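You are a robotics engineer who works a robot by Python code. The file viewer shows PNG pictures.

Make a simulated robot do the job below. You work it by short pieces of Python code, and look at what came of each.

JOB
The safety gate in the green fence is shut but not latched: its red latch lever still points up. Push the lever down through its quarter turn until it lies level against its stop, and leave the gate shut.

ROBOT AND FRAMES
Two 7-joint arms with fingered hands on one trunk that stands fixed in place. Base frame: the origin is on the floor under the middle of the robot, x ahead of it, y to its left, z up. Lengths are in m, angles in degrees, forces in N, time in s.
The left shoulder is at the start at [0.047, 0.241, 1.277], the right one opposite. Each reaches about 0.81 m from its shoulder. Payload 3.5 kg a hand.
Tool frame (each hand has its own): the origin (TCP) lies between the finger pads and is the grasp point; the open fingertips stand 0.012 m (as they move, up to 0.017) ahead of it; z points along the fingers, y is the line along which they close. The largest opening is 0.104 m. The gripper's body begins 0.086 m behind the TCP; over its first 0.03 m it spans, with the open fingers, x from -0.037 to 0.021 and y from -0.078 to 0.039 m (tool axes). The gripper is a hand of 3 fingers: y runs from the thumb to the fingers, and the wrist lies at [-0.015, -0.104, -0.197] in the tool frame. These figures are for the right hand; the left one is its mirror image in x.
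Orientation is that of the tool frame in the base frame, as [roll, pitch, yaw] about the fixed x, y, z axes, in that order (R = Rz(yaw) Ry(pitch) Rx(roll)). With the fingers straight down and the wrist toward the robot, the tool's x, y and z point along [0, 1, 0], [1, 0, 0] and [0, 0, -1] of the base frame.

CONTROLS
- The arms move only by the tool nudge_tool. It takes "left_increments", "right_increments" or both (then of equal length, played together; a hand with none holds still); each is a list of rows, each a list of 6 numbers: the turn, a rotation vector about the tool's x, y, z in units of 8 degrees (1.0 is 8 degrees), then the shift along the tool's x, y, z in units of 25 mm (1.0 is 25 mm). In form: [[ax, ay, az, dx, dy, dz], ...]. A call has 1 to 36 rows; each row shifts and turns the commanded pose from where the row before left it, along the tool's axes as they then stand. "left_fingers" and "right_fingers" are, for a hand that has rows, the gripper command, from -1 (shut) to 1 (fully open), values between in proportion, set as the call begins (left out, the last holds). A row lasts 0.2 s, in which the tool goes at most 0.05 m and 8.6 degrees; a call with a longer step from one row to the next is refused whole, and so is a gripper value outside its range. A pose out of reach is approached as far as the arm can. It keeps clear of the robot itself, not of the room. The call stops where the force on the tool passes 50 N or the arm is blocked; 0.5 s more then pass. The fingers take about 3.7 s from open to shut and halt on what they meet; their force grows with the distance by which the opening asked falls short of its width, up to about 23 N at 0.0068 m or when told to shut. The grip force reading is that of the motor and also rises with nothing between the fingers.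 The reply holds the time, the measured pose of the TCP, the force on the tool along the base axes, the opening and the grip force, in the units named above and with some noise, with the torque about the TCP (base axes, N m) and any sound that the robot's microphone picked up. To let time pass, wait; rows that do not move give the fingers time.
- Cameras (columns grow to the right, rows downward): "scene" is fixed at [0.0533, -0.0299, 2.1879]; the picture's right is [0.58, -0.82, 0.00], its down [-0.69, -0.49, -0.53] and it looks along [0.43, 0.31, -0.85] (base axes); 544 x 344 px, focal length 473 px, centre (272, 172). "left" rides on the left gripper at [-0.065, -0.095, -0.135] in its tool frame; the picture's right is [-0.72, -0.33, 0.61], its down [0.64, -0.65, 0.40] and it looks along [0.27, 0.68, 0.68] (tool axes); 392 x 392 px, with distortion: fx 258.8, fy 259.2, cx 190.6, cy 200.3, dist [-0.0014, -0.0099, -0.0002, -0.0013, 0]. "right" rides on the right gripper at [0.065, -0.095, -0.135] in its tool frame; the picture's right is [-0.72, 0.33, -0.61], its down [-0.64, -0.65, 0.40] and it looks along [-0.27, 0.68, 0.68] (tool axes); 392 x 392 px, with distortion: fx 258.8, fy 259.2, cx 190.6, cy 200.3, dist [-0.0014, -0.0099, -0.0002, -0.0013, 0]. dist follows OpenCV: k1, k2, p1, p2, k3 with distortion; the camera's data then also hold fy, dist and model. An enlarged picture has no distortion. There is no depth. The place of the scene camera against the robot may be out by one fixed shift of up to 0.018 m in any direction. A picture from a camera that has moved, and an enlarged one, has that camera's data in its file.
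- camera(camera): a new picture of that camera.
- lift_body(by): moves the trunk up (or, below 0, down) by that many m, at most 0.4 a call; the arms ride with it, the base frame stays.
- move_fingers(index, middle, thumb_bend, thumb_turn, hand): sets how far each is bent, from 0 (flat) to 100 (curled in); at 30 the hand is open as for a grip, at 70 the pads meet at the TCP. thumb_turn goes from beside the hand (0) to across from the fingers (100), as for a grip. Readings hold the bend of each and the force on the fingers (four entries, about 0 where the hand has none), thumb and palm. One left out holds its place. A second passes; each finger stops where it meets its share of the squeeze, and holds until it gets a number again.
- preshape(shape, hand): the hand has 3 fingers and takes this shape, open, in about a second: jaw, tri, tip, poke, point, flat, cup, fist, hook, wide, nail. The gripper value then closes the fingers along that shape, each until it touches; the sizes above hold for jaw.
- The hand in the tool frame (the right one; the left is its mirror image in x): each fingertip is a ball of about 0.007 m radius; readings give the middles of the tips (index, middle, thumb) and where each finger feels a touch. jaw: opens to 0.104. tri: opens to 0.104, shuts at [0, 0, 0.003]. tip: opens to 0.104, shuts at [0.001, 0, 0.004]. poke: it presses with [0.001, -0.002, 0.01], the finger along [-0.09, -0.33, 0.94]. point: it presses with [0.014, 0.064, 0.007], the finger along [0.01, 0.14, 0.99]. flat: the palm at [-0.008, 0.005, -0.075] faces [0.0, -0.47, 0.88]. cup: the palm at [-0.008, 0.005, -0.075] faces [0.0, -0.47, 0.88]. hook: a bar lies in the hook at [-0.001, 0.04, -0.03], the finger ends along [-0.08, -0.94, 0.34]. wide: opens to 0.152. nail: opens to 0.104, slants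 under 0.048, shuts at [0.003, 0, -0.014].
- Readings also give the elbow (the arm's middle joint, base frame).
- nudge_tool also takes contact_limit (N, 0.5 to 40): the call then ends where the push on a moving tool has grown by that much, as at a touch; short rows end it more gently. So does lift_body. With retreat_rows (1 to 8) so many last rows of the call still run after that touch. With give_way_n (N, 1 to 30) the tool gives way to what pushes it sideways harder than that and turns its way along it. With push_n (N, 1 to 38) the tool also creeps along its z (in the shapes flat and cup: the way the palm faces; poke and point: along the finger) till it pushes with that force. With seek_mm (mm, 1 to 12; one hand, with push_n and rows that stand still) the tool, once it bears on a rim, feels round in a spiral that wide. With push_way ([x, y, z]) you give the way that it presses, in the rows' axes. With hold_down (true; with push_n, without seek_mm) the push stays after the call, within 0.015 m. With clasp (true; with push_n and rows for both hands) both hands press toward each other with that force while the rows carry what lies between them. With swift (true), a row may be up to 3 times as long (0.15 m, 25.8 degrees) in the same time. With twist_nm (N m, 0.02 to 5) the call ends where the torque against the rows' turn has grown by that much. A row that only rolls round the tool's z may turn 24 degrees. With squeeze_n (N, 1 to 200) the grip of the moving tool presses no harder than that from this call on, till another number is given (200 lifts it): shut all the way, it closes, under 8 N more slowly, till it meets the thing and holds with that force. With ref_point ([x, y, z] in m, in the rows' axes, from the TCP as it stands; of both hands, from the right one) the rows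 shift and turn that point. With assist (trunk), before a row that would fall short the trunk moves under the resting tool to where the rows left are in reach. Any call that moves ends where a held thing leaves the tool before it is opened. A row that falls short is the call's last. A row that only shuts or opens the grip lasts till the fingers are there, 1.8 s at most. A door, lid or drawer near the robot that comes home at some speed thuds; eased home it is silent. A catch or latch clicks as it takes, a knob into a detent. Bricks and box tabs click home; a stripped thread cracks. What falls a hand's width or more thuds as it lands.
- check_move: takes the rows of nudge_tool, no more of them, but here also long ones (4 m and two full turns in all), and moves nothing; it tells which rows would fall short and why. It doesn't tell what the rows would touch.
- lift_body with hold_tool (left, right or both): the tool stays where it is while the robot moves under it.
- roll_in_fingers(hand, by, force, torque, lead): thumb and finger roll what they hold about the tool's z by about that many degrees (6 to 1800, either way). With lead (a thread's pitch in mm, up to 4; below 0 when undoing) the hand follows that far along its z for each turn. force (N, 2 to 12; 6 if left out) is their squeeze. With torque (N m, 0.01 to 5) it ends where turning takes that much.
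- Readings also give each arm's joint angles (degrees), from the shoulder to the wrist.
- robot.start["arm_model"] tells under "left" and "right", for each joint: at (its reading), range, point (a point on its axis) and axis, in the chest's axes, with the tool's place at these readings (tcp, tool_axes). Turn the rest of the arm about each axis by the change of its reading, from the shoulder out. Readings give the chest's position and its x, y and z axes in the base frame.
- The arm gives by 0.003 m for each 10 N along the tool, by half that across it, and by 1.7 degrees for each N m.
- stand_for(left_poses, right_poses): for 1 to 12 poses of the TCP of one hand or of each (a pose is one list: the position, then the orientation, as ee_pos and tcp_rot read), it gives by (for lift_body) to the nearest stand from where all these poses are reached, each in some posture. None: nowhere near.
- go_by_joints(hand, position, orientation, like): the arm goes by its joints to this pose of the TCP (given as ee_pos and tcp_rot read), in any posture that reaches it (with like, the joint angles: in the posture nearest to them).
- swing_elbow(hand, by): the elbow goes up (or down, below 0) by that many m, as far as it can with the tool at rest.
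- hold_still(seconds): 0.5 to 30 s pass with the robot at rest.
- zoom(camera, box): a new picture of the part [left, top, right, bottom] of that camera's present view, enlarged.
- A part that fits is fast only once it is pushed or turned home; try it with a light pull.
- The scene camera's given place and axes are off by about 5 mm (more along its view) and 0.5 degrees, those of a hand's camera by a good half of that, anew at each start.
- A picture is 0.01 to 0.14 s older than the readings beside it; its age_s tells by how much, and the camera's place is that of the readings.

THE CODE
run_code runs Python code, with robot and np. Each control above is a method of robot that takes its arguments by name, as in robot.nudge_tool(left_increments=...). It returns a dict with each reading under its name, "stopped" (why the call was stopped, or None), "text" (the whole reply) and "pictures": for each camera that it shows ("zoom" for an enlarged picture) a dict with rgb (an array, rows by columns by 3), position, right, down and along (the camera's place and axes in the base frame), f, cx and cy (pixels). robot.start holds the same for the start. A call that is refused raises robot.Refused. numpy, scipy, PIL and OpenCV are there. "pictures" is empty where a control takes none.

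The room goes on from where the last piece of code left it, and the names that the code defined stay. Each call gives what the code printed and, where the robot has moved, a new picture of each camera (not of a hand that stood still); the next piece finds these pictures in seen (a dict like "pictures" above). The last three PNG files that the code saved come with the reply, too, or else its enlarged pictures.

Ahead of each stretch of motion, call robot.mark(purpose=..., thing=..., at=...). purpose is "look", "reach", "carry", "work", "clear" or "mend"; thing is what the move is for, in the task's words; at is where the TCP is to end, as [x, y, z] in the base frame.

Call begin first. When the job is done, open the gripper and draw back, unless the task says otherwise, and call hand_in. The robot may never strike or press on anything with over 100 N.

Request:
begin()

```text
The code runs in /workdir/runs/start0.
time_s: 0.0
left_ee_pos: [0.2875, 0.2927, 1.5253]
left_tcp_rot: [179.9, 0.0, 90.1]
left_wrist_force: [-0.4, 0.0, -0.3]
left_torque: [-0.02, -0.01, -0.01]
left_finger_gap: 0.1036
left_finger_force: 0.1
left_shape: jaw
left_bend: [30.0, 30.0, 30.0, 97.0]
left_finger forces: [0.1, 0.0, 0.1, 0.0, 0.0, 0.0]
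left_fingertips: [[-0.006, 0.0576, 0.0028], [0.0111, 0.0586, 0.0035], [0.0003, -0.0592, 0.0016]]
left_joint angles: [9.1, 136.7, 55.4, 83.7, 127.6, -103.8, 32.4]
left_elbow: [0.0461, 0.4303, 1.513]
right_ee_pos: [0.0127, -0.2092, 0.5012]
right_tcp_rot: [-137.0, -9.3, 50.3]
right_wrist_force: [-0.3, 0.1, 0.2]
right_torque: [0.01, 0.0, 0.03]
right_finger_gap: 0.1035
right_finger_force: 0.1
right_shape: jaw
right_bend: [30.0, 30.0, 30.0, 97.0]
right_finger forces: [0.1, 0.1, 0.1, 0.1, 0.0, 0.1]
right_fingertips: [[0.0062, 0.058, 0.0025], [-0.0102, 0.0594, 0.0043], [0.0001, -0.0599, 0.002]]
right_joint angles: [-15.0, 9.8, -16.1, 37.3, 51.6, -17.5, 8.2]
right_elbow: [-0.0258, -0.2861, 0.9904]
trunk travel left (down, up): [-0.373, 0.381]
chest position: [0.0277, 0.0004, 1.2784]
chest axes: [[0.9971, 0.0, -0.0764], [0.0, 1.0, 0.0], [0.0764, 0.0, 0.9971]]
at 0 s; pictures: scene, right, left
```

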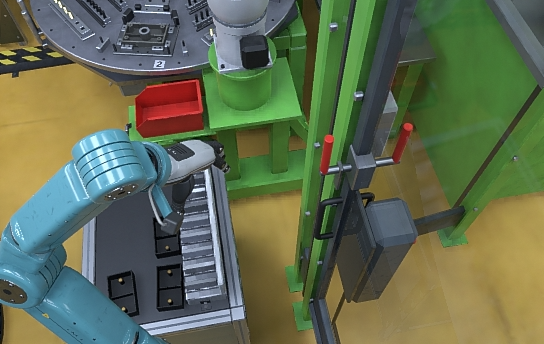

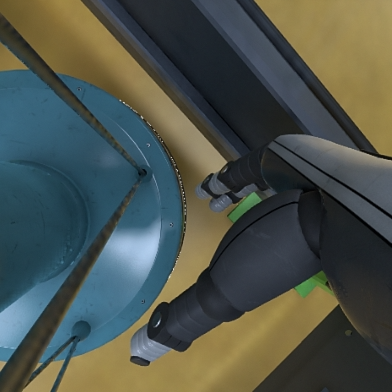

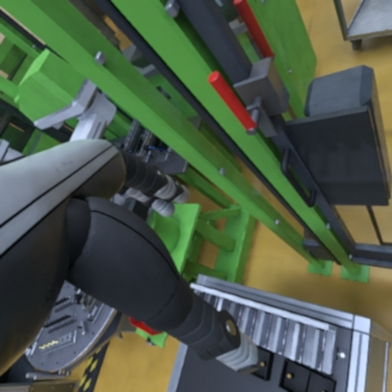

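```python
from PIL import Image
import json
S=robot.start
print(S.keys())
for k,p in S['pictures'].items():
    print(k,{a:(np.round(b,4).tolist() if a!='rgb' and not isinstance(b,str) else (b if a!='rgb' else b.shape)) for a,b in p.items()})
print(S['arm_model'])
z1=robot.zoom(camera='scene',box=[290,100,440,250])
z2=robot.zoom(camera='left',box=[190,20,330,160])
z3=robot.zoom(camera='scene',box=[200,0,544,344])
```

```text
dict_keys(['stopped', 'text', 'time_s', 'left_ee_pos', 'left_tcp_rot', 'left_wrist_force', 'left_torque', 'left_finger_gap', 'left_finger_force', 'left_shape', 'left_bend', 'left_finger forces', 'left_fingertips', 'left_joint angles', 'left_elbow', 'right_ee_pos', 'right_tcp_rot', 'right_wrist_force', 'right_torque', 'right_finger_gap', 'right_finger_force', 'right_shape', 'right_bend', 'right_finger forces', 'right_fingertips', 'right_joint angles', 'right_elbow', 'trunk travel left (down, up)', 'chest position', 'chest axes', 'pictures', 'arm_model'])
scene {'position': [0.0533, -0.0299, 2.1879], 'right': [0.5766, -0.817, 0.0], 'down': [-0.6926, -0.4888, -0.5305], 'along': [0.4334, 0.3059, -0.8477], 'f': 472.6, 'cx': 272.0, 'cy': 172.0, 'age_s': 0.052, 'rgb': (344, 544, 3)}
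right {'position': [0.0543, -0.1947, 0.6735], 'right': [0.0296, -0.9938, 0.1069], 'down': [-0.9987, -0.0249, 0.0448], 'along': [-0.0418, -0.108, -0.9933], 'f': 258.8, 'cx': 190.6, 'cy': 200.3, 'fy': 259.2, 'dist': [-0.0014, -0.0099, -0.0002, -0.0013, 0.0], 'model': 'radial', 'age_s': 0.049, 'rgb': (392, 392, 3)}
left {'position': [0.1927, 0.2279, 1.6611], 'right': [-0.325, -0.7211, -0.6119], 'down': [-0.6526, 0.6393, -0.4066], 'along': [0.6845, 0.2672, -0.6783], 'f': 258.8, 'cx': 190.6, 'cy': 200.3, 'fy': 259.2, 'dist': [-0.0014, -0.0099, -0.0002, -0.0013, 0.0], 'model': 'radial', 'age_s': 0.047, 'rgb': (392, 392, 3)}
{'left': {'at': [9.1, 136.7, 55.38, 83.69, 127.55, -103.82, 32.43], 'range': [[-66.0, 170.0], [-23.0, 147.0], [-147.0, 147.0], [2.0, 144.0], [-164.0, 164.0], [-115.0, 115.0], [-172.0, 172.0]], 'point': [[0.02, 0.1735, 0.0], [0.02, 0.2405, 0.0], [0.0096, 0.3026, 0.065], [-0.0012, 0.4301, 0.2353], [0.0347, 0.4053, 0.3182], [0.121, 0.3069, 0.4549], [0.1575, 0.3069, 0.4137]], 'axis': [[0.0, -1.0, 0.0], [0.9874, 0.0, 0.1582], [0.1152, -0.6858, -0.7187], [0.8742, 0.4135, -0.2545], [-0.4562, 0.52, -0.7221], [-0.4009, -0.8446, -0.3548], [-0.6625, -0.0002, 0.7491]], 'slides': [False, False, False, False, False, False, False], 'tcp': [0.2406, 0.2918, 0.2664], 'tool_axes': [[-0.0009, 1.0, -0.0004], [0.9969, 0.0009, 0.0782], [0.0782, -0.0004, -0.9969]]}, 'right': {'at': [-15.02, 9.84, -16.14, 37.3, 51.59, -17.49, 8.23], 'range': [[-66.0, 170.0], [-23.0, 147.0], [-147.0, 147.0], [2.0, 144.0], [-164.0, 164.0], [-115.0, 115.0], [-172.0, 172.0]], 'point': [[0.02, -0.1735, 0.0], [0.02, -0.2405, 0.0], [-0.0031, -0.256, -0.0861], [-0.0307, -0.2842, -0.2955], [-0.0248, -0.2907, -0.3887], [0.0418, -0.285, -0.5658], [0.0472, -0.2745, -0.6195]], 'axis': [[0.0, -1.0, 0.0], [-0.9658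, 0.0, 0.2592], [-0.2554, -0.1709, -0.9516], [0.3111, -0.9464, 0.0865], [0.3517, 0.0301, -0.9356], [-0.4985, -0.84, -0.2144], [0.0973, 0.1915, -0.9767]], 'slides': [False, False, False, False, False, False, False], 'tcp': [0.045, -0.2094, -0.7763], 'tool_axes': [[0.6167, 0.7586, 0.2102], [0.6824, -0.382, -0.6232], [-0.3925, 0.5277, -0.7533]]}}
at 0 s; pictures: 002_zoom.png, 003_zoom.png, 004_zoom.png
```

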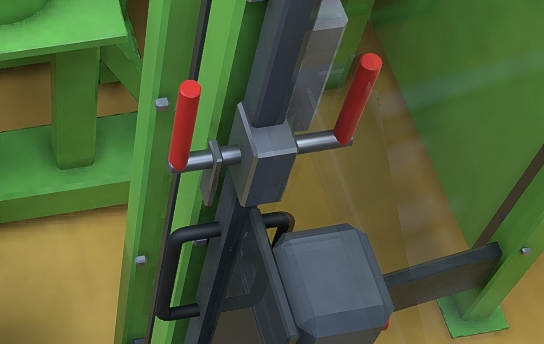

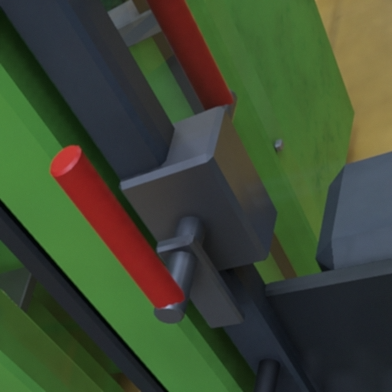

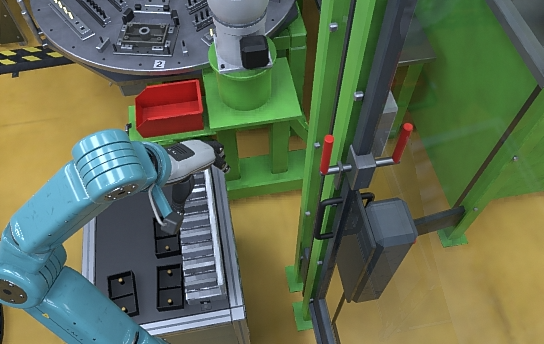

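```python
import cv2
def ray(p,u,v):
    fx=p['f']; fy=p.get('fy',fx)
    if p.get('dist') is not None:
        K=np.array([[fx,0,p['cx']],[0,fy,p['cy']],[0,0,1]],float)
        x,y=cv2.undistortPoints(np.array([[[u,v]]],float),K,np.array(p['dist'],float))[0,0]
    else:
        x=(u-p['cx'])/fx;y=(v-p['cy'])/fy
    d=np.array(p['along'])+x*np.array(p['right'])+y*np.array(p['down'])
    return np.array(p['position'],float),d/np.linalg.norm(d)
def tri(*rs):
    A=np.zeros((3,3));b=np.zeros(3)
    for o,d in rs:
        M=np.eye(3)-np.outer(d,d);A+=M;b+=M@o
    X=np.linalg.solve(A,b)
    return X,[float(np.linalg.norm((np.eye(3)-np.outer(d,d))@(X-o))) for o,d in rs]
def proj(p,X):
    X=np.array(X)-np.array(p['position'])
    z=X@np.array(p['along']);x=X@np.array(p['right'])/z;y=X@np.array(p['down'])/z
    return p['cx']+p['f']*x,p['cy']+p.get('fy',p['f'])*y
def onz(p,u,v,z):
    o,d=ray(p,u,v);return o+d*(z-o[2])/d[2]
Z1=z1['pictures']['zoom'];Z2=z2['pictures']['zoom']
for Z in (Z1,Z2): print({a:b for a,b in Z.items() if a!='rgb'})
for n,a,b in [('tip',(190,88),(66,160)),('base',(178,166),(170,305)),('spindle in box',(239,154),(192,226)),('box top corner a',(238,103),(121,184)),('box top b',(255,157),(211,157)),('far base',(343,138),(222,103))]:
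    X,e=tri(ray(Z1,*a),ray(Z2,*b));print(n,X.round(4),np.round(e,4))
sc=S['pictures']['scene']
for n,uv in [('post foot1',(295,280)),('post foot2',(303,316)),('far foot',(452,238))]:
    print(n,onz(sc,*uv,0).round(3))
Image.fromarray(sc['rgb']).resize((1632,1032),Image.LANCZOS).save('a.png')
Image.fromarray(S['pictures']['left']['rgb']).resize((1176,1176),Image.LANCZOS).save('b.png')
z4=robot.zoom(camera='scene',box=[305,125,395,205])
Image.fromarray(z4['pictures']['zoom']['rgb']).resize((1088,688),Image.LANCZOS).save('c.png')
```

```text
{'position': array([ 0.0533, -0.0299,  2.1879]), 'right': array([ 0.5766, -0.817 ,  0.    ]), 'down': array([-0.6926, -0.4888, -0.5305]), 'along': array([ 0.4334,  0.3059, -0.8477]), 'f': 1083.8, 'cx': 58.7, 'cy': 165.1, 'age_s': 0.052}
{'position': array([0.1927, 0.2279, 1.6611]), 'right': array([-0.325 , -0.7211, -0.6119]), 'down': array([-0.6526,  0.6393, -0.4066]), 'along': array([ 0.6845,  0.2672, -0.6783]), 'f': 717.2, 'cx': 1.5, 'cy': 503.2, 'age_s': 0.047}
tip [0.5501 0.1884 1.4611] [0.0015 0.0015]
base [0.5561 0.1897 1.3318] [0.0024 0.0024]
spindle in box [0.5948 0.1468 1.3378] [0.0001 0.0001]
box top corner a [0.6094 0.165  1.3893] [0.0008 0.0008]
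box top b [0.5688 0.1233 1.3866] [0.0003 0.0003]
far base [0.6604 0.0747 1.346 ] [0.0002 0.0002]
post foot1 [0.738 0.319 0.   ]
post foot2 [0.617 0.194 0.   ]
far foot [ 1.374 -0.204  0.   ]
at 0 s; pictures: a.png, b.png, c.png
```

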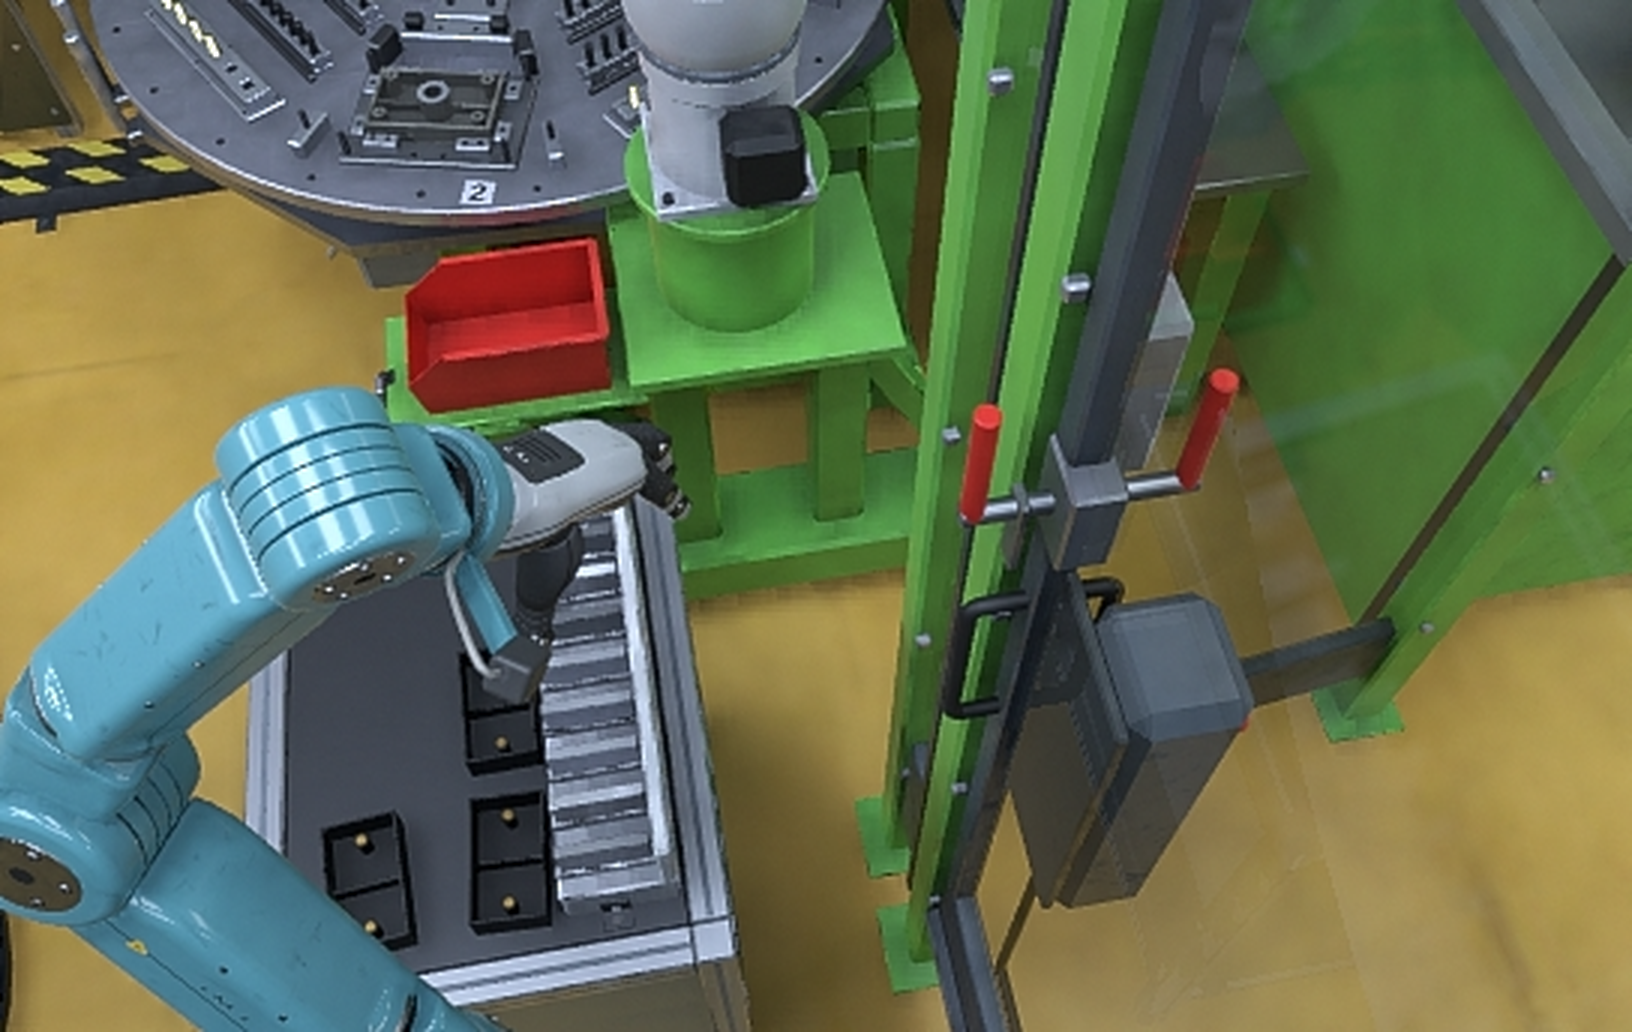

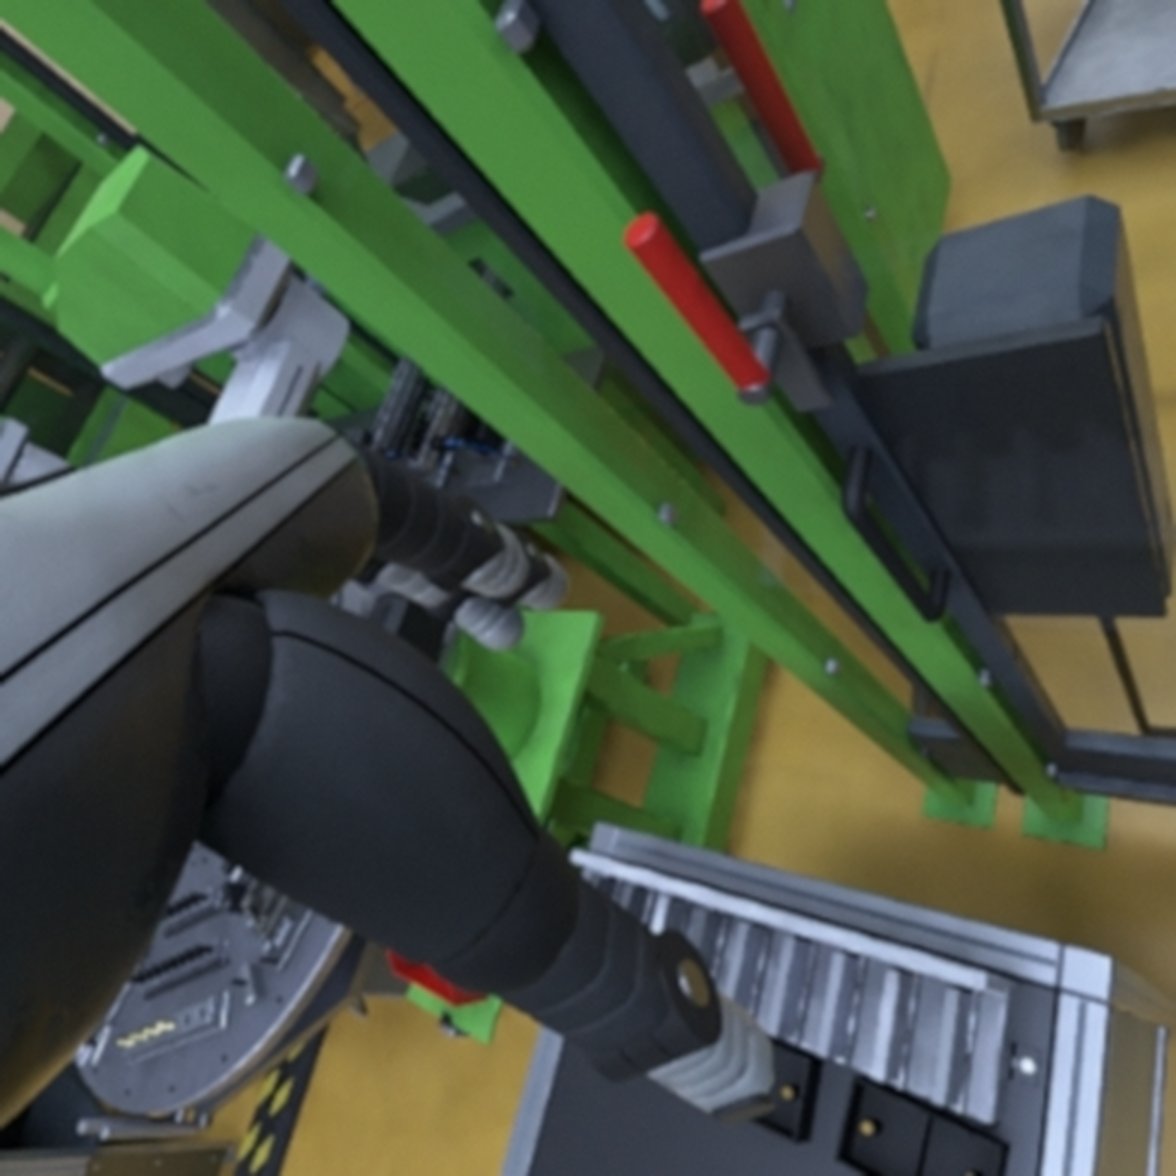

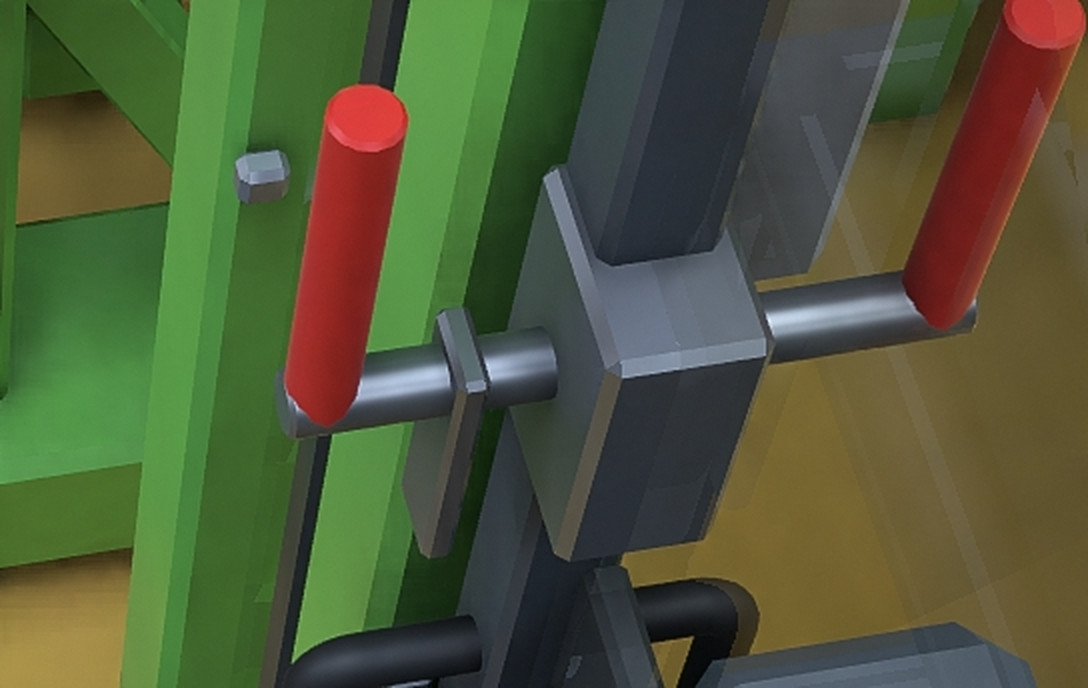

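```python
from scipy.spatial.transform import Rotation as Rot, Slerp
Z4=z4['pictures']['zoom']
tipn=onz(Z4,367/2,117/2,1.461); tipf=onz(Z1,371,61,1.461); tipn1=onz(Z1,190,88,1.461)
print(tipn,tipn1,tipf); d=tipf-tipn1; print(d/np.linalg.norm(d),np.linalg.norm(d))
a=onz(Z4,290/2,402/2,1.338);b=onz(Z4,968/2,297/2,1.338);print(a,b,(b-a)/np.linalg.norm(b-a))
L=S['pictures']['left']
for n,a,b in [('handle top',(178,236),(858/3,457/3)),('handle bottom',(164,313),(930/3,612/3)),('far tip',(371,61),(716/3,4/3)),('plate top corner',(300,343),(1105/3,320/3))]:
    X,e=tri(ray(Z1,*a),ray(L,*b));print(n,X.round(4),np.round(e,4))
X,e=tri(ray(Z4,425/2,556/2),ray(Z2,241,321));print('tongue end',X,e)
X,e=tri(ray(Z4,460/2,390/2),ray(Z2,190,247));print('tongue top',X,e)
def pose(r,h='left'):
    return np.array(r[h+'_ee_pos'],float),Rot.from_euler('xyz',r[h+'_tcp_rot'],degrees=True)
def rows_from(p,R,poses):
    rows=[]
    for q,Q in poses:
        rv=(R.inv()*Q).as_rotvec(degrees=True)/8
        dv=R.inv().apply(q-p)/0.025
        rows.append([*map(float,rv),*map(float,dv)]);p,R=q,Q
    return rows
zt=np.array([0.719,-0.695,0]);zt/=np.linalg.norm(zt)
xt=np.array([0,0,-1.]);yt=np.cross(zt,xt);print(yt)
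Rg=Rot.from_matrix(np.c_[xt,yt,zt])
piv=np.array([0.551,0.189,1.338])
pg=piv+np.array([0,0,0.095])+0.006*zt
pre=pg-0.08*zt
p0,R0=pose(S)
N=16
sl=Slerp([0,1],Rot.concatenate([R0,Rg]))
c=pre-0.07*zt
path=[]
for i in range(1,N+1):
    t=i/N
    path.append(((1-t)**2*p0+2*t*(1-t)*c+t*t*pre,sl(t)))
path2=[(pre+(pg-pre)*i/3,Rg) for i in range(1,4)]
path3=[]
for i in range(1,13):
    Q=Rot.from_rotvec(zt*np.radians(93*i/12))
    path3.append((piv+Q.apply(pg-piv),Q*Rg))
print(path3[-1][0],path3[-1][1].as_matrix().round(2))
path4=[(path3[-1][0]-zt*0.03*i,path3[-1][1]) for i in range(1,5)]
r=robot.check_move(left_increments=rows_from(p0,R0,path+path2+path3+path4));print(r['text'])
```

```text
[0.54890465 0.1864742  1.461     ] [0.54916339 0.18700913 1.461     ] [0.66098381 0.07723471 1.461     ]
[ 0.71360512 -0.70054816  0.        ] 0.15669790121059604
[0.54765719 0.19312653 1.338     ] [0.67208957 0.07071925 1.338     ] [ 0.71288396 -0.70128201  0.        ]
handle top [0.5382 0.168  1.2421] [0.0009 0.0009]
handle bottom [0.5873 0.186  0.9384] [0.0023 0.0023]
far tip [0.6608 0.0775 1.4617] [0.0004 0.0004]
plate top corner [0.5147 0.0147 1.2224] [0.0014 0.0014]
tongue end [0.57105613 0.15846215 1.26348272] [8.134360882061141e-05, 8.134360882064364e-05]
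tongue top [0.57036227 0.15920311 1.34585423] [0.0003882778448664311, 0.0003882778448664389]
[0.69500487 0.71900503 0.        ]
[0.48937905 0.1166181  1.33302808] [[ 0.69 -0.04  0.72]
 [ 0.72 -0.04 -0.7 ]
 [ 0.05  1.    0.  ]]
every row is in reach
left fingertips at the last pose, as now bent (base frame): [[0.399, 0.191, 1.391], [0.412, 0.202, 1.393], [0.407, 0.2, 1.275]]
at 0 s; pictures: scene
```

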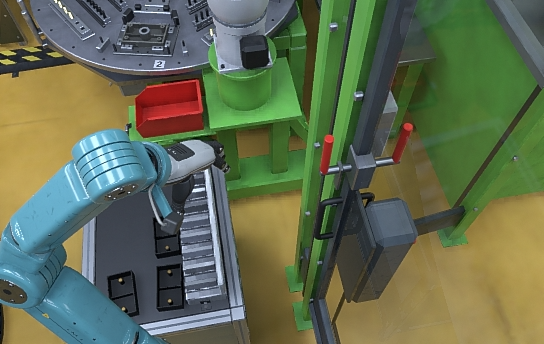

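```python
zt=np.array([0.713,-0.701,0]);zt/=np.linalg.norm(zt)
xt=np.array([0,0,-1.]);yt=np.cross(zt,xt)
Rg=Rot.from_matrix(np.c_[xt,yt,zt])
piv=np.array([0.551,0.188,1.338])
pg=piv+np.array([0,0,0.095])+0.005*zt
pre=pg-0.07*zt
p0,R0=pose(S)
N=15
sl=Slerp([0,1],Rot.concatenate([R0,Rg]))
c=pre-0.07*zt
w=np.array([0.4,0.8]+[1]*(N-4)+[0.8,0.4]);ts=np.cumsum(w)/w.sum();ts[-1]=1
path=[((1-t)**2*p0+2*t*(1-t)*c+t*t*pre,sl(t)) for t in ts]
rows=rows_from(p0,R0,path)
print(np.linalg.norm(np.array(rows)[:,:3],axis=1).max()*8,np.linalg.norm(np.array(rows)[:,3:],axis=1).max()*25)
robot.mark(purpose='reach',thing='red latch lever',at=pg.tolist())
r=robot.nudge_tool(left_increments=rows,left_fingers=0.25)
print(r['text']);print(pre)
```

```text
7.352509576270045 25.821560546456517
time_s: 3.6
left_ee_pos: [0.5053, 0.231, 1.4334]
left_tcp_rot: [76.3, 89.9, 31.9]
left_wrist_force: [-0.4, -0.4, 0.8]
left_torque: [0.01, 0.03, 0.0]
left_finger_gap: 0.0658
left_finger_force: 0.0
left_shape: jaw
left_bend: [45.0, 45.0, 45.0, 99.0]
left_finger forces: [0.0, 0.0, 0.1, 0.0, 0.0, 0.0]
left_fingertips: [[-0.0055, 0.0398, 0.0035], [0.011, 0.0392, 0.0041], [0.0007, -0.0404, 0.0033]]
left_joint angles: [-27.1, 109.7, 57.9, 132.7, 33.6, -51.3, 172.7]
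left_elbow: [0.1288, 0.5168, 1.3752]
right_ee_pos: [0.0128, -0.2091, 0.5012]
right_tcp_rot: [-137.0, -9.3, 50.3]
right_wrist_force: [0.4, 0.0, 0.3]
right_torque: [0.0, 0.01, 0.01]
right_finger_gap: 0.1035
right_finger_force: 0.1
right_shape: jaw
right_bend: [30.0, 30.0, 30.0, 97.0]
right_finger forces: [0.0, 0.0, 0.0, 0.0, 0.0, 0.0]
right_fingertips: [[0.0062, 0.058, 0.0025], [-0.0102, 0.0594, 0.0043], [0.0001, -0.0599, 0.002]]
right_joint angles: [-15.0, 9.8, -16.2, 37.2, 51.7, -17.4, 8.1]
right_elbow: [-0.0247, -0.2863, 0.9867]
left joints allow a turn about the tool's z of: [60.0, -120.0]
trunk travel left (down, up): [-0.373, 0.381]
chest position: [0.0275, 0.0002, 1.2785]
chest axes: [[0.9971, 0.0, -0.0762], [0.0, 1.0, 0.0002], [0.0762, -0.0002, 0.9971]]
[0.50464967 0.23357024 1.433     ]
at 4 s; pictures: scene, left
```

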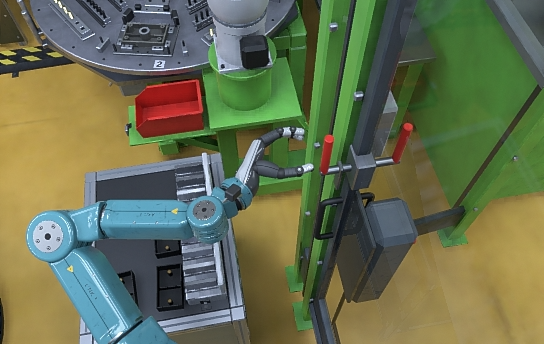

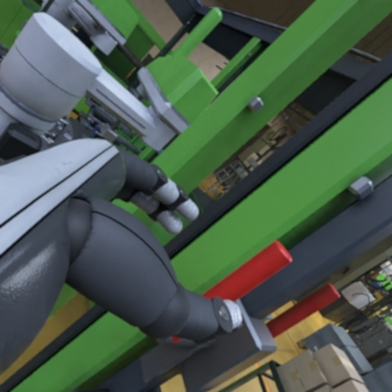

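```python
r1=r
z5=robot.zoom(camera='left',box=[190,225,350,385]);Z5=z5['pictures']['zoom']
print({a:b for a,b in Z5.items() if a!='rgb'})
for n,X in [('tip',[0.5501,0.1884,1.4611]),('far',[0.6608,0.0775,1.4617]),('piv',piv)]:print(n,proj(Z5,X))
p0,R0=pose(r1)
path2=[(p0+(pg-p0)*i/3,Rg) for i in range(1,4)]
path3=[]
for i in range(1,13):
    Q=Rot.from_rotvec(zt*np.radians(93*i/12))
    path3.append((piv+Q.apply(pg-piv),Q*Rg))
path4=[(path3[-1][0]-zt*0.03*i,path3[-1][1]) for i in range(1,5)]
c=robot.check_move(left_increments=rows_from(p0,R0,path2+path3+path4));print(c['text']);print(c.keys())
Image.fromarray(Z5['rgb']).resize((784,784),Image.LANCZOS).save('a.png')
```

```text
{'position': array([0.3411, 0.2575, 1.4972]), 'right': array([ 0.2087, -0.6622,  0.7197]), 'down': array([-0.1657, -0.7492, -0.6413]), 'along': array([ 0.9639,  0.0146, -0.2661]), 'f': 625.7, 'cx': 1.3, 'cy': -59.5, 'age_s': 0.052}
tip (np.float64(190.1401937468475), np.float64(60.51310289406288))
far (np.float64(319.86980532379806), np.float64(148.38212157330162))
piv (np.float64(-62.24604113997468), np.float64(247.05480465199332))
every row is in reach
left fingertips at the last pose, as now bent (base frame): [[0.399, 0.194, 1.373], [0.411, 0.206, 1.373], [0.406, 0.202, 1.294]]
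dict_keys(['stopped', 'text', 'every row is in reach', 'left fingertips at the last pose, as now bent (base frame)', 'pictures'])
at 4 s; pictures: scene, a.png
```

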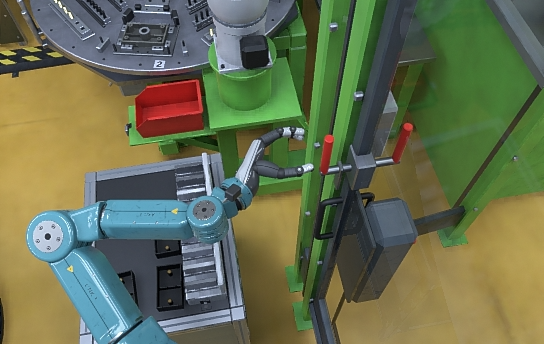

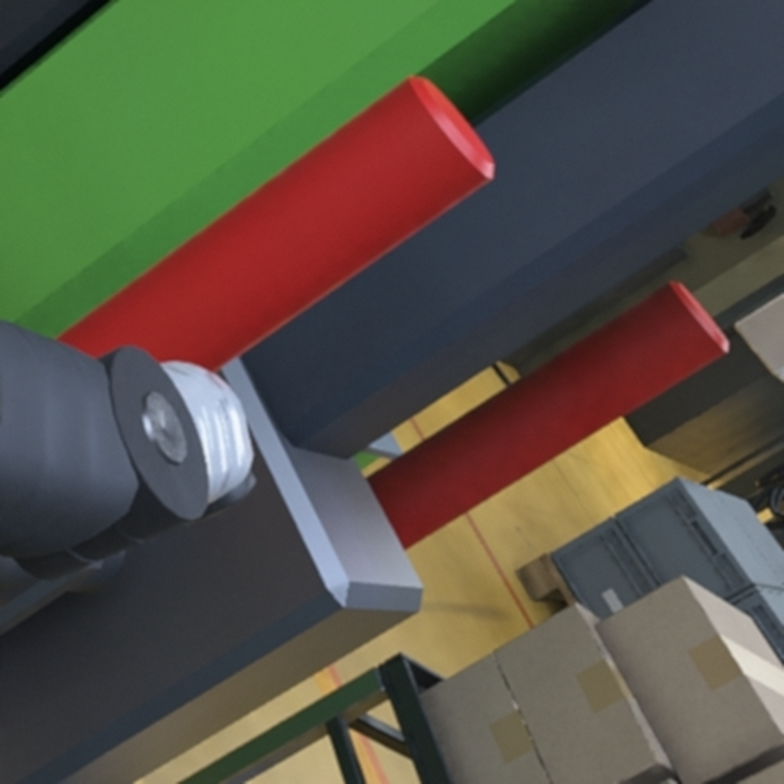

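```python
for n,a,b in [('tip',ray(Z5,456/2,124/2),ray(Z2,66,160)),('far tip',ray(Z5,703/2,315/2),ray(L,716/3,4/3)),('box a',ray(Z5,233/2,358/2),ray(Z2,121,184)),('box b',ray(Z5,340/2,597/2),ray(Z2,211,157)),('box c',ray(Z5,420/2,598/2),ray(Z2,226,108))]:
    X,e=tri(a,b);print(n,X.round(4),np.round(e,4),np.round(proj(Z1,X),1))
z6=robot.zoom(camera='scene',box=[270,115,370,185]);Z6=z6['pictures']['zoom']
p0,R0=pose(r1)
im=np.ascontiguousarray(cv2.resize(Z6['rgb'],None,fx=2,fy=2,interpolation=cv2.INTER_CUBIC))
for t in r1['left_fingertips']:
    X=p0+R0.apply(t);u,v=proj(Z6,X);print(X,u*2,v*2);cv2.circle(im,(int(u*2),int(v*2)),4,(255,0,255),-1)
Image.fromarray(im).save('a.png')
z7=robot.zoom(camera='left',box=[130,165,310,345]);Z7=z7['pictures']['zoom']
im=np.ascontiguousarray(cv2.resize(Z7['rgb'],None,fx=2,fy=2,interpolation=cv2.INTER_CUBIC))
for t in r1['left_fingertips']:
    X=p0+R0.apply(t);u,v=proj(Z7,X);print(X,u*2,v*2);cv2.circle(im,(int(u*2),int(v*2)),4,(255,0,255),-1)
Image.fromarray(im).save('b.png')
```

```text
tip [0.5264 0.1908 1.4742] [0.0016 0.0016] [172.9  94.8]
far tip [0.6281 0.0867 1.4744] [0.002 0.002] [346.4  71.8]
box a [0.5672 0.1679 1.4114] [0.0062 0.0062] [213.8 118.3]
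box b [0.5442 0.1289 1.4025] [0.0017 0.0017] [237.9 164. ]
box c [0.5702 0.103  1.4017] [0.0007 0.0007] [279.3 158.3]
[0.53563905 0.25698209 1.43896893] 290.2242925438834 176.39669267949665
[0.53567239 0.25614882 1.42246818] 290.4929302908358 226.8694636107087
[0.47939245 0.19982709 1.43263286] 373.11862213918886 525.2661450280734
[0.53563905 0.25698209 1.43896893] 257.0581590768648 183.80608733469444
[0.53567239 0.25614882 1.42246818] 195.89928673289057 243.8030454615476
[0.47939245 0.19982709 1.43263286] 416.8744013323817 616.4434764238382
at 4 s; pictures: a.png, b.png
```

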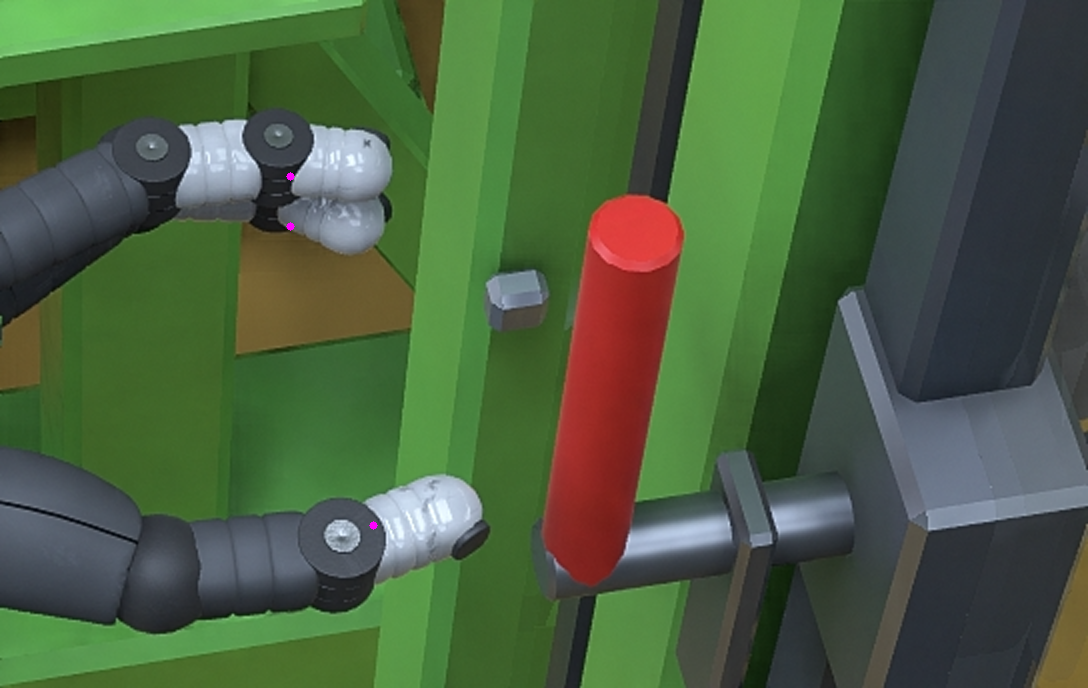

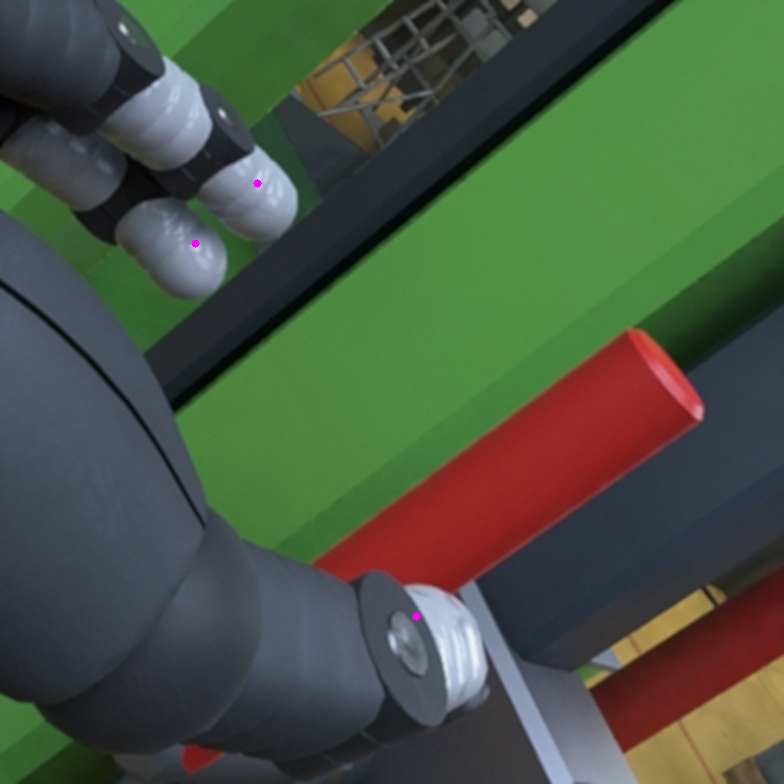

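```python
from scipy.optimize import least_squares
p1,R1=pose(r1);ps,Rs=pose(S)
known={f'f{i}':p1+R1.apply(t) for i,t in enumerate(r1['left_fingertips'])}
known.update({f's{i}':ps+Rs.apply(t) for i,t in enumerate(S['left_fingertips'])})
obs=[ # name, cam, pic, u,v, sigma(m)
('f0','s',Z6,357/2,165/2,.0012),('f1','s',Z6,350/2,222/2,.0012),('f2','s',Z6,447/2,511/2,.0015),
('tip','s',Z6,636/2,232/2,.0005),('a','s',Z6,852/2,291/2,.001),('b','s',Z6,920/2,519/2,.0007),('base','s',Z6,587/2,553/2,.001),('sb','s',Z6,842/2,512/2,.001),('se','s',Z6,545/2,561/2,.001),
('far','s',Z1,371,61,.0007),('c','s',Z4,767/2,348/2,.001),
('f0','l',Z7,260/2,205/2,.001),('f1','l',Z7,189/2,262/2,.001),('f2','l',Z7,445/2,655/2,.003),
('s0','l',L,540/3,582/3,.0015),('s1','l',L,495/3,622/3,.0015),
('tip','l',Z5,456/2,124/2,.0005),('far','l',Z5,703/2,315/2,.0007),('b','l',Z5,340/2,595/2,.0007),('c','l',Z5,420/2,598/2,.001),
('tip','l',Z2,66,160,.0005),('far','l',L,716/3,4/3,.002),('a','l',Z2,123,185,.001),('b','l',Z2,211,157,.0007),('c','l',Z2,226,108,.0015),('se','l',Z2,170,313,.001),('sb','l',Z2,192,226,.0015)]
names=['tip','far','a','b','c','base','sb','se']
X0=np.array([[.535,.19,1.47],[.64,.08,1.47],[.59,.17,1.4],[.55,.13,1.4],[.58,.1,1.4],[.535,.19,1.35],[.575,.15,1.35],[.53,.195,1.35]])
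def corr(p,x):
    B=np.c_[p['right'],p['down'],p['along']]
    B2=B@Rot.from_rotvec(x[3:6]).as_matrix()
    q=dict(p);q['position']=np.array(p['position'])+B@x[:3];q['right'],q['down'],q['along']=B2.T
    return q
def res(x):
    P=dict(zip(names,x[12:].reshape(-1,3)));P.update(known)
    out=list(x[:3]/0.011)+list(x[3:6]/np.radians(.4))+list(x[6:9]/0.003)+list(x[9:12]/np.radians(.3))
    for n,c,p,u,v,s in obs:
        o,d=ray(corr(p,x[:6] if c=='s' else x[6:12]),u,v)
        out+=list(np.cross(d,P[n]-o)/s)
    out+=[(P['tip'][2]-P['far'][2])/.0005,(P['a'][2]-P['b'][2])/.001,(P['c'][2]-P['b'][2])/.001,(P['se'][2]-P['sb'][2])/.0005,(P['base'][2]-P['sb'][2])/.0005]
    ax=P['far']-P['tip'];ax/=np.linalg.norm(ax)
    out+=[(P['tip']-P['base'])@ax/.0005]+list(np.cross(ax,P['sb']-P['base'])/.0005)+list(np.cross(ax,P['se']-P['base'])/.0005)
    return np.array(out)
sol=least_squares(res,np.r_[np.zeros(12),X0.ravel()],x_scale=0.01)
x=sol.x;print(sol.cost,x[:3],np.degrees(x[3:6]),x[6:9],np.degrees(x[9:12]))
sd=np.sqrt(np.diag(np.linalg.inv(sol.jac.T@sol.jac)))
P=dict(zip(names,x[12:].reshape(-1,3)))
for i,n in enumerate(names):print(n,P[n].round(4),sd[12+3*i:15+3*i].round(4), R1.inv().apply(P[n]-p1).round(4))
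ax=P['far']-P['tip'];print(ax/np.linalg.norm(ax),np.linalg.norm(ax))
xs,xl=x[:6].copy(),x[6:12].copy()
```

```text
10.390082767436603 [-0.01019793  0.0018009  -0.00124671] [-0.00158696 -0.19725297  0.35374388] [ 0.00049781 -0.00200833  0.00438146] [ 0.13880188 -0.00394365 -0.19464214]
tip [0.53   0.1915 1.4743] [0.0012 0.0008 0.0009] [-0.0409 -0.0109  0.0453]
far [0.6386 0.0838 1.4743] [0.0022 0.0016 0.001 ] [-0.0408 -0.0118  0.1983]
a [0.591  0.1681 1.4024] [0.0021 0.0012 0.0016] [0.031  0.0149 0.1053]
b [0.5501 0.129  1.4023] [0.0016 0.0012 0.0013] [ 0.0311 -0.0416  0.1034]
c [0.5752 0.1035 1.4022] [0.002  0.0015 0.0015] [ 0.0312 -0.0422  0.1392]
base [0.529  0.1905 1.362 ] [0.0016 0.0013 0.0023] [ 0.0714 -0.0124  0.0453]
sb [0.5683 0.1516 1.362 ] [0.0022 0.0013 0.0023] [ 0.0714 -0.0127  0.1005]
se [0.5227 0.1967 1.362 ] [0.002  0.0011 0.0023] [ 0.0714 -0.0124  0.0364]
[ 7.10204203e-01 -7.03995560e-01 -4.91798445e-04] 0.15295682351466908
at 4 s; pictures: none, as the robot has not moved
```

```python
def online(p,u,v,X):
    o,d=ray(p,u,v);Y,e=tri((o,d),(np.array(X,float),np.array([0,0,1.])));return Y.round(4),np.round(e,4)
print('box bottom',online(corr(Z4,xs),566/2,556/2,P['b']),online(corr(Z2,xl),263,257,P['b']))
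print('tongue end',tri(ray(corr(Z4,xs),425/2,556/2),ray(corr(Z2,xl),241,321)))
print('tongue top',tri(ray(corr(Z4,xs),460/2,390/2),ray(corr(Z2,xl),190,247)))
zt=np.array([0.711,-0.703,0]);zt/=np.linalg.norm(zt);yt=np.cross(zt,xt)
print('red low point',online(corr(Z7,xl),188/2,772/2,P['base']-0.009*yt),online(corr(Z6,xs),592/2,585/2,P['base']-0.009*yt))
Rg=Rot.from_matrix(np.c_[xt,yt,zt])
M=S['arm_model']['left']
def fk(q,rd):
    R=Rot.identity();t=np.zeros(3)
    el=None
    for i in range(7):
        a=np.array(M['axis'][i]);pt=np.array(M['point'][i])
        if i==3: el=R.apply(pt)+t
        Q=Rot.from_rotvec(a/np.linalg.norm(a)*np.radians(q[i]-M['at'][i]))
        t=t+R.apply(pt-Q.apply(pt));R=R*Q
    C=Rot.from_matrix(np.array(rd['chest axes']).T);c=np.array(rd['chest position'])
    return c+C.apply(R.apply(M['tcp'])+t),C*R*Rot.from_matrix(np.array(M['tool_axes']).T),c+C.apply(el)
q=np.array(r1['left_joint angles']);print(fk(q,r1)[0],p1)
lo,hi=np.array(M['range']).T
def ik(q0,p,R):
    def f(q):
        a,B,_=fk(q,r1);return np.r_[(a-p)*1000,(B*R.inv()).as_rotvec(degrees=True)*3,(q-q0)*0.03]
    s=least_squares(f,np.clip(q0,lo+.01,hi-.01),bounds=(lo,hi));return s.x,np.linalg.norm(s.fun[:6])
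piv=np.array([0.5295,0.191,1.359])
pg=piv+np.array([0,0,0.09])+0.003*zt
path2=[(p1+(pg-p1)*i/3,Rg) for i in range(1,4)]
path3=[]
for i in range(1,13):
    Q=Rot.from_rotvec(zt*np.radians(93*i/12))
    path3.append((piv+Q.apply(pg-piv),Q*Rg))
path4=[(path3[-1][0]-zt*0.03*i,path3[-1][1]) for i in range(1,5)]
for p,R in path2+path3+path4:
    q,e=ik(q,p,R);print(q.round(0),round(e,2),fk(q,r1)[2].round(3))
c=robot.check_move(left_increments=rows_from(p1,R1,path2+path3+path4));print(c['text'])
```

```text
box bottom (array([0.5502, 0.1288, 1.3171]), array([0.0002, 0.0002])) (array([0.5503, 0.1298, 1.3198]), array([0.0008, 0.0008]))
tongue end (array([0.54333047, 0.16241722, 1.29556012]), [0.0011326796602884124, 0.0011326796602885339])
tongue top (array([0.54573372, 0.16340558, 1.36911205]), [0.0005065892562680573, 0.0005065892562681332])
red low point (array([0.523 , 0.1849, 1.3605]), array([0.0009, 0.0009])) (array([0.5225, 0.1846, 1.3631]), array([0.0005, 0.0005]))
[0.50478301 0.23091333 1.43314604] [0.5053 0.231  1.4334]
[-35. 112.  66. 131.  34. -53. 172.] 0.02 [0.144 0.509 1.378]
[-40. 116.  72. 129.  34. -55. 172.] 0.01 [0.161 0.501 1.383]
[-43. 119.  75. 127.  34. -57. 172.] 0.01 [0.178 0.491 1.387]
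[-44. 119.  75. 130.  26. -59. 172.] 0.01 [0.18  0.491 1.384]
[-45. 119.  74. 132.  17. -60. 171.] 0.01 [0.182 0.492 1.381]
[-47. 119.  72. 134.   9. -61. 169.] 0.01 [0.185 0.492 1.376]
[-48. 119.  71. 136.  -0. -62. 167.] 0.01 [0.187 0.492 1.371]
[-50. 118.  69. 138.  -9. -63. 165.] 0.01 [0.19  0.493 1.365]
[-52. 118.  67. 138. -18. -63. 163.] 0.01 [0.192 0.494 1.359]
[-54. 118.  65. 138. -28. -62. 161.] 0.01 [0.194 0.495 1.352]
[-56. 117.  63. 138. -37. -61. 159.] 0.01 [0.194 0.497 1.346]
[-58. 117.  61. 136. -46. -59. 158.] 0.01 [0.194 0.498 1.339]
[-59. 116.  59. 135. -56. -58. 158.] 0.01 [0.194 0.5   1.334]
[-60. 116.  57. 132. -65. -56. 158.] 0.01 [0.193 0.501 1.33 ]
[-60. 116.  55. 130. -74. -55. 158.] 0.01 [0.192 0.502 1.327]
[-59. 109.  54. 134. -78. -52. 160.] 0.01 [0.16  0.519 1.315]
[-57. 101.  53. 137. -83. -47. 164.] 0.01 [0.124 0.533 1.299]
[-56.  92.  54. 140. -89. -42. 169.] 0.01 [0.084 0.541 1.278]
[-66.  84.  64. 144. -93. -39. 172.] 5.67 [0.046 0.543 1.263]
left hand would fall short: row 19 (row 19: joint 7 at its end (1 is at the shoulder); short by 0.017 m and 0.0 degrees; another posture of the arm reaches the last pose; with assist the robot looks for a place from which the rows are in reach)
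left fingertips at the last pose, as now bent (base frame): [[0.38, 0.203, 1.395], [0.392, 0.215, 1.395], [0.386, 0.21, 1.316]]
at 4 s; pictures: scene
```

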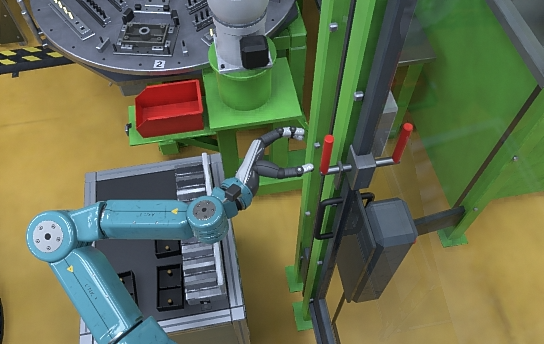

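```python
piv=np.array([0.5295,0.191,1.360])
pg=piv+np.array([0,0,0.09])+0.002*zt
# rows start from the commanded pose
pc,Rc=path[-1]
print(pc,p1,(Rc.inv()*R1).as_rotvec(degrees=True))
c=pg-0.03*zt
pa=[((1-t)**2*p1+2*t*(1-t)*c+t*t*pg,Rg) for t in (0.25,0.55,0.83,1.0)]
robot.mark(purpose='reach',thing='red latch lever',at=pg.tolist())
r2=robot.nudge_tool(left_increments=rows_from(p1,R1,pa),left_fingers=-0.25)
def show(r):
    print('stopped',r['stopped']);print('\n'.join(l for l in r['text'].split('\n') if not l.startswith('right') and not l.startswith('chest a')))
show(r2);print(pg)
z=robot.zoom(camera='scene',box=[290,115,390,185]);z=robot.zoom(camera='left',box=[110,150,280,320])
```

```text
[0.50464967 0.23357024 1.433     ] [0.5053 0.231  1.4334] [-0.1137674  -0.02358735  0.09717839]
stopped None
time_s: 4.9
left_ee_pos: [0.5314, 0.1889, 1.4525]
left_tcp_rot: [67.4, 89.9, 22.4]
left_wrist_force: [-0.5, 0.3, -0.1]
left_torque: [0.03, 0.0, 0.01]
left_finger_gap: 0.037
left_finger_force: 0.0
left_shape: jaw
left_bend: [57.0, 56.0, 55.0, 100.0]
left_finger forces: [0.0, 0.0, 0.0, 0.0, 0.1, 0.0]
left_fingertips: [[-0.0065, 0.0239, 0.0039], [0.0113, 0.0259, 0.0037], [0.0002, -0.0256, 0.0031]]
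left_joint angles: [-40.9, 119.0, 73.4, 126.3, 34.5, -56.2, 172.5]
left_elbow: [0.1721, 0.4908, 1.3919]
left joints allow a turn about the tool's z of: [70.0, -40.0]
trunk travel left (down, up): [-0.373, 0.381]
chest position: [0.0276, 0.0004, 1.2786]
[0.53092219 0.18959381 1.45      ]
at 5 s; pictures: scene, left, 018_zoom.png, 019_zoom.png
```

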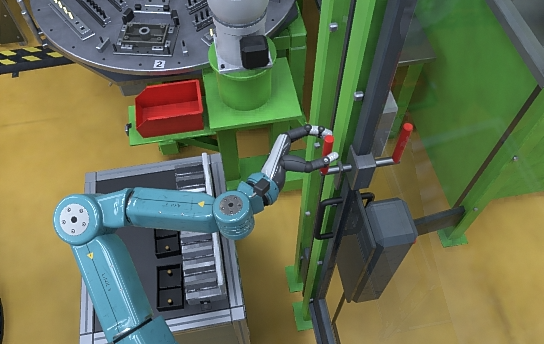

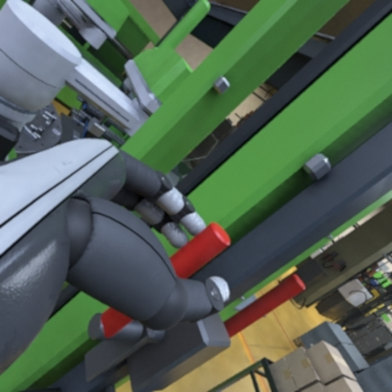

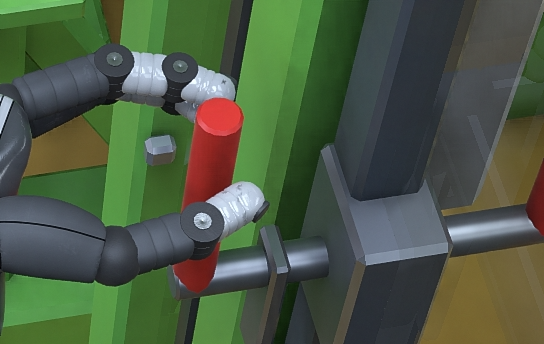

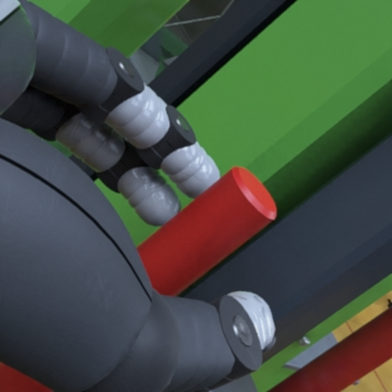

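```python
Z8=z['pictures']['zoom'];print(proj(corr(Z8,xl),P['tip']), 'seen ~ (256,191)');print(proj(corr(seen['left'],xl),P['se']),'seen ~ (96,327)')
robot.mark(purpose='reach',thing='red latch lever',at=pg.tolist())
r3=robot.nudge_tool(left_increments=[[0,0,0,0,0,0]],left_fingers=-1,squeeze_n=15)
show(r3)
z=robot.zoom(camera='scene',box=[290,115,390,185]);z=robot.zoom(camera='left',box=[110,150,280,320])
```

```text
(np.float64(261.5706351731257), np.float64(193.97992875299144)) seen ~ (256,191)
(np.float64(99.78804890490069), np.float64(326.82166016039434)) seen ~ (96,327)
stopped None
time_s: 6.8
left_ee_pos: [0.5338, 0.1891, 1.4517]
left_tcp_rot: [67.4, 89.9, 22.4]
left_wrist_force: [5.7, -3.1, 0.3]
left_mean force: [1.75, 0.04, 0.34]
left_torque: [0.0, 0.0, -0.01]
left_finger_gap: 0.0088
left_finger_force: 15.1
left_shape: jaw
left_bend: [67.0, 67.0, 66.0, 100.0]
left_finger forces: [9.1, 5.4, 0.1, 0.1, 11.8, 0.1]
left_fingertips: [[-0.0067, 0.0102, 0.0036], [0.0098, 0.0112, 0.0033], [-0.0015, -0.0112, 0.0015]]
left_touch: [[-0.0059, 0.0081, 0.0003], [0.0101, 0.0065, 0.0007], [-0.0007, -0.0078, -0.0005]]
left_joint angles: [-41.0, 119.2, 73.3, 126.2, 34.3, -56.1, 172.7]
left_elbow: [0.1789, 0.4905, 1.3931]
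left joints allow a turn about the tool's z of: [70.0, -40.0]
trunk travel left (down, up): [-0.373, 0.381]
chest position: [0.0291, -0.0014, 1.2796]
at 7 s; pictures: scene, left, 022_zoom.png, 023_zoom.png
```

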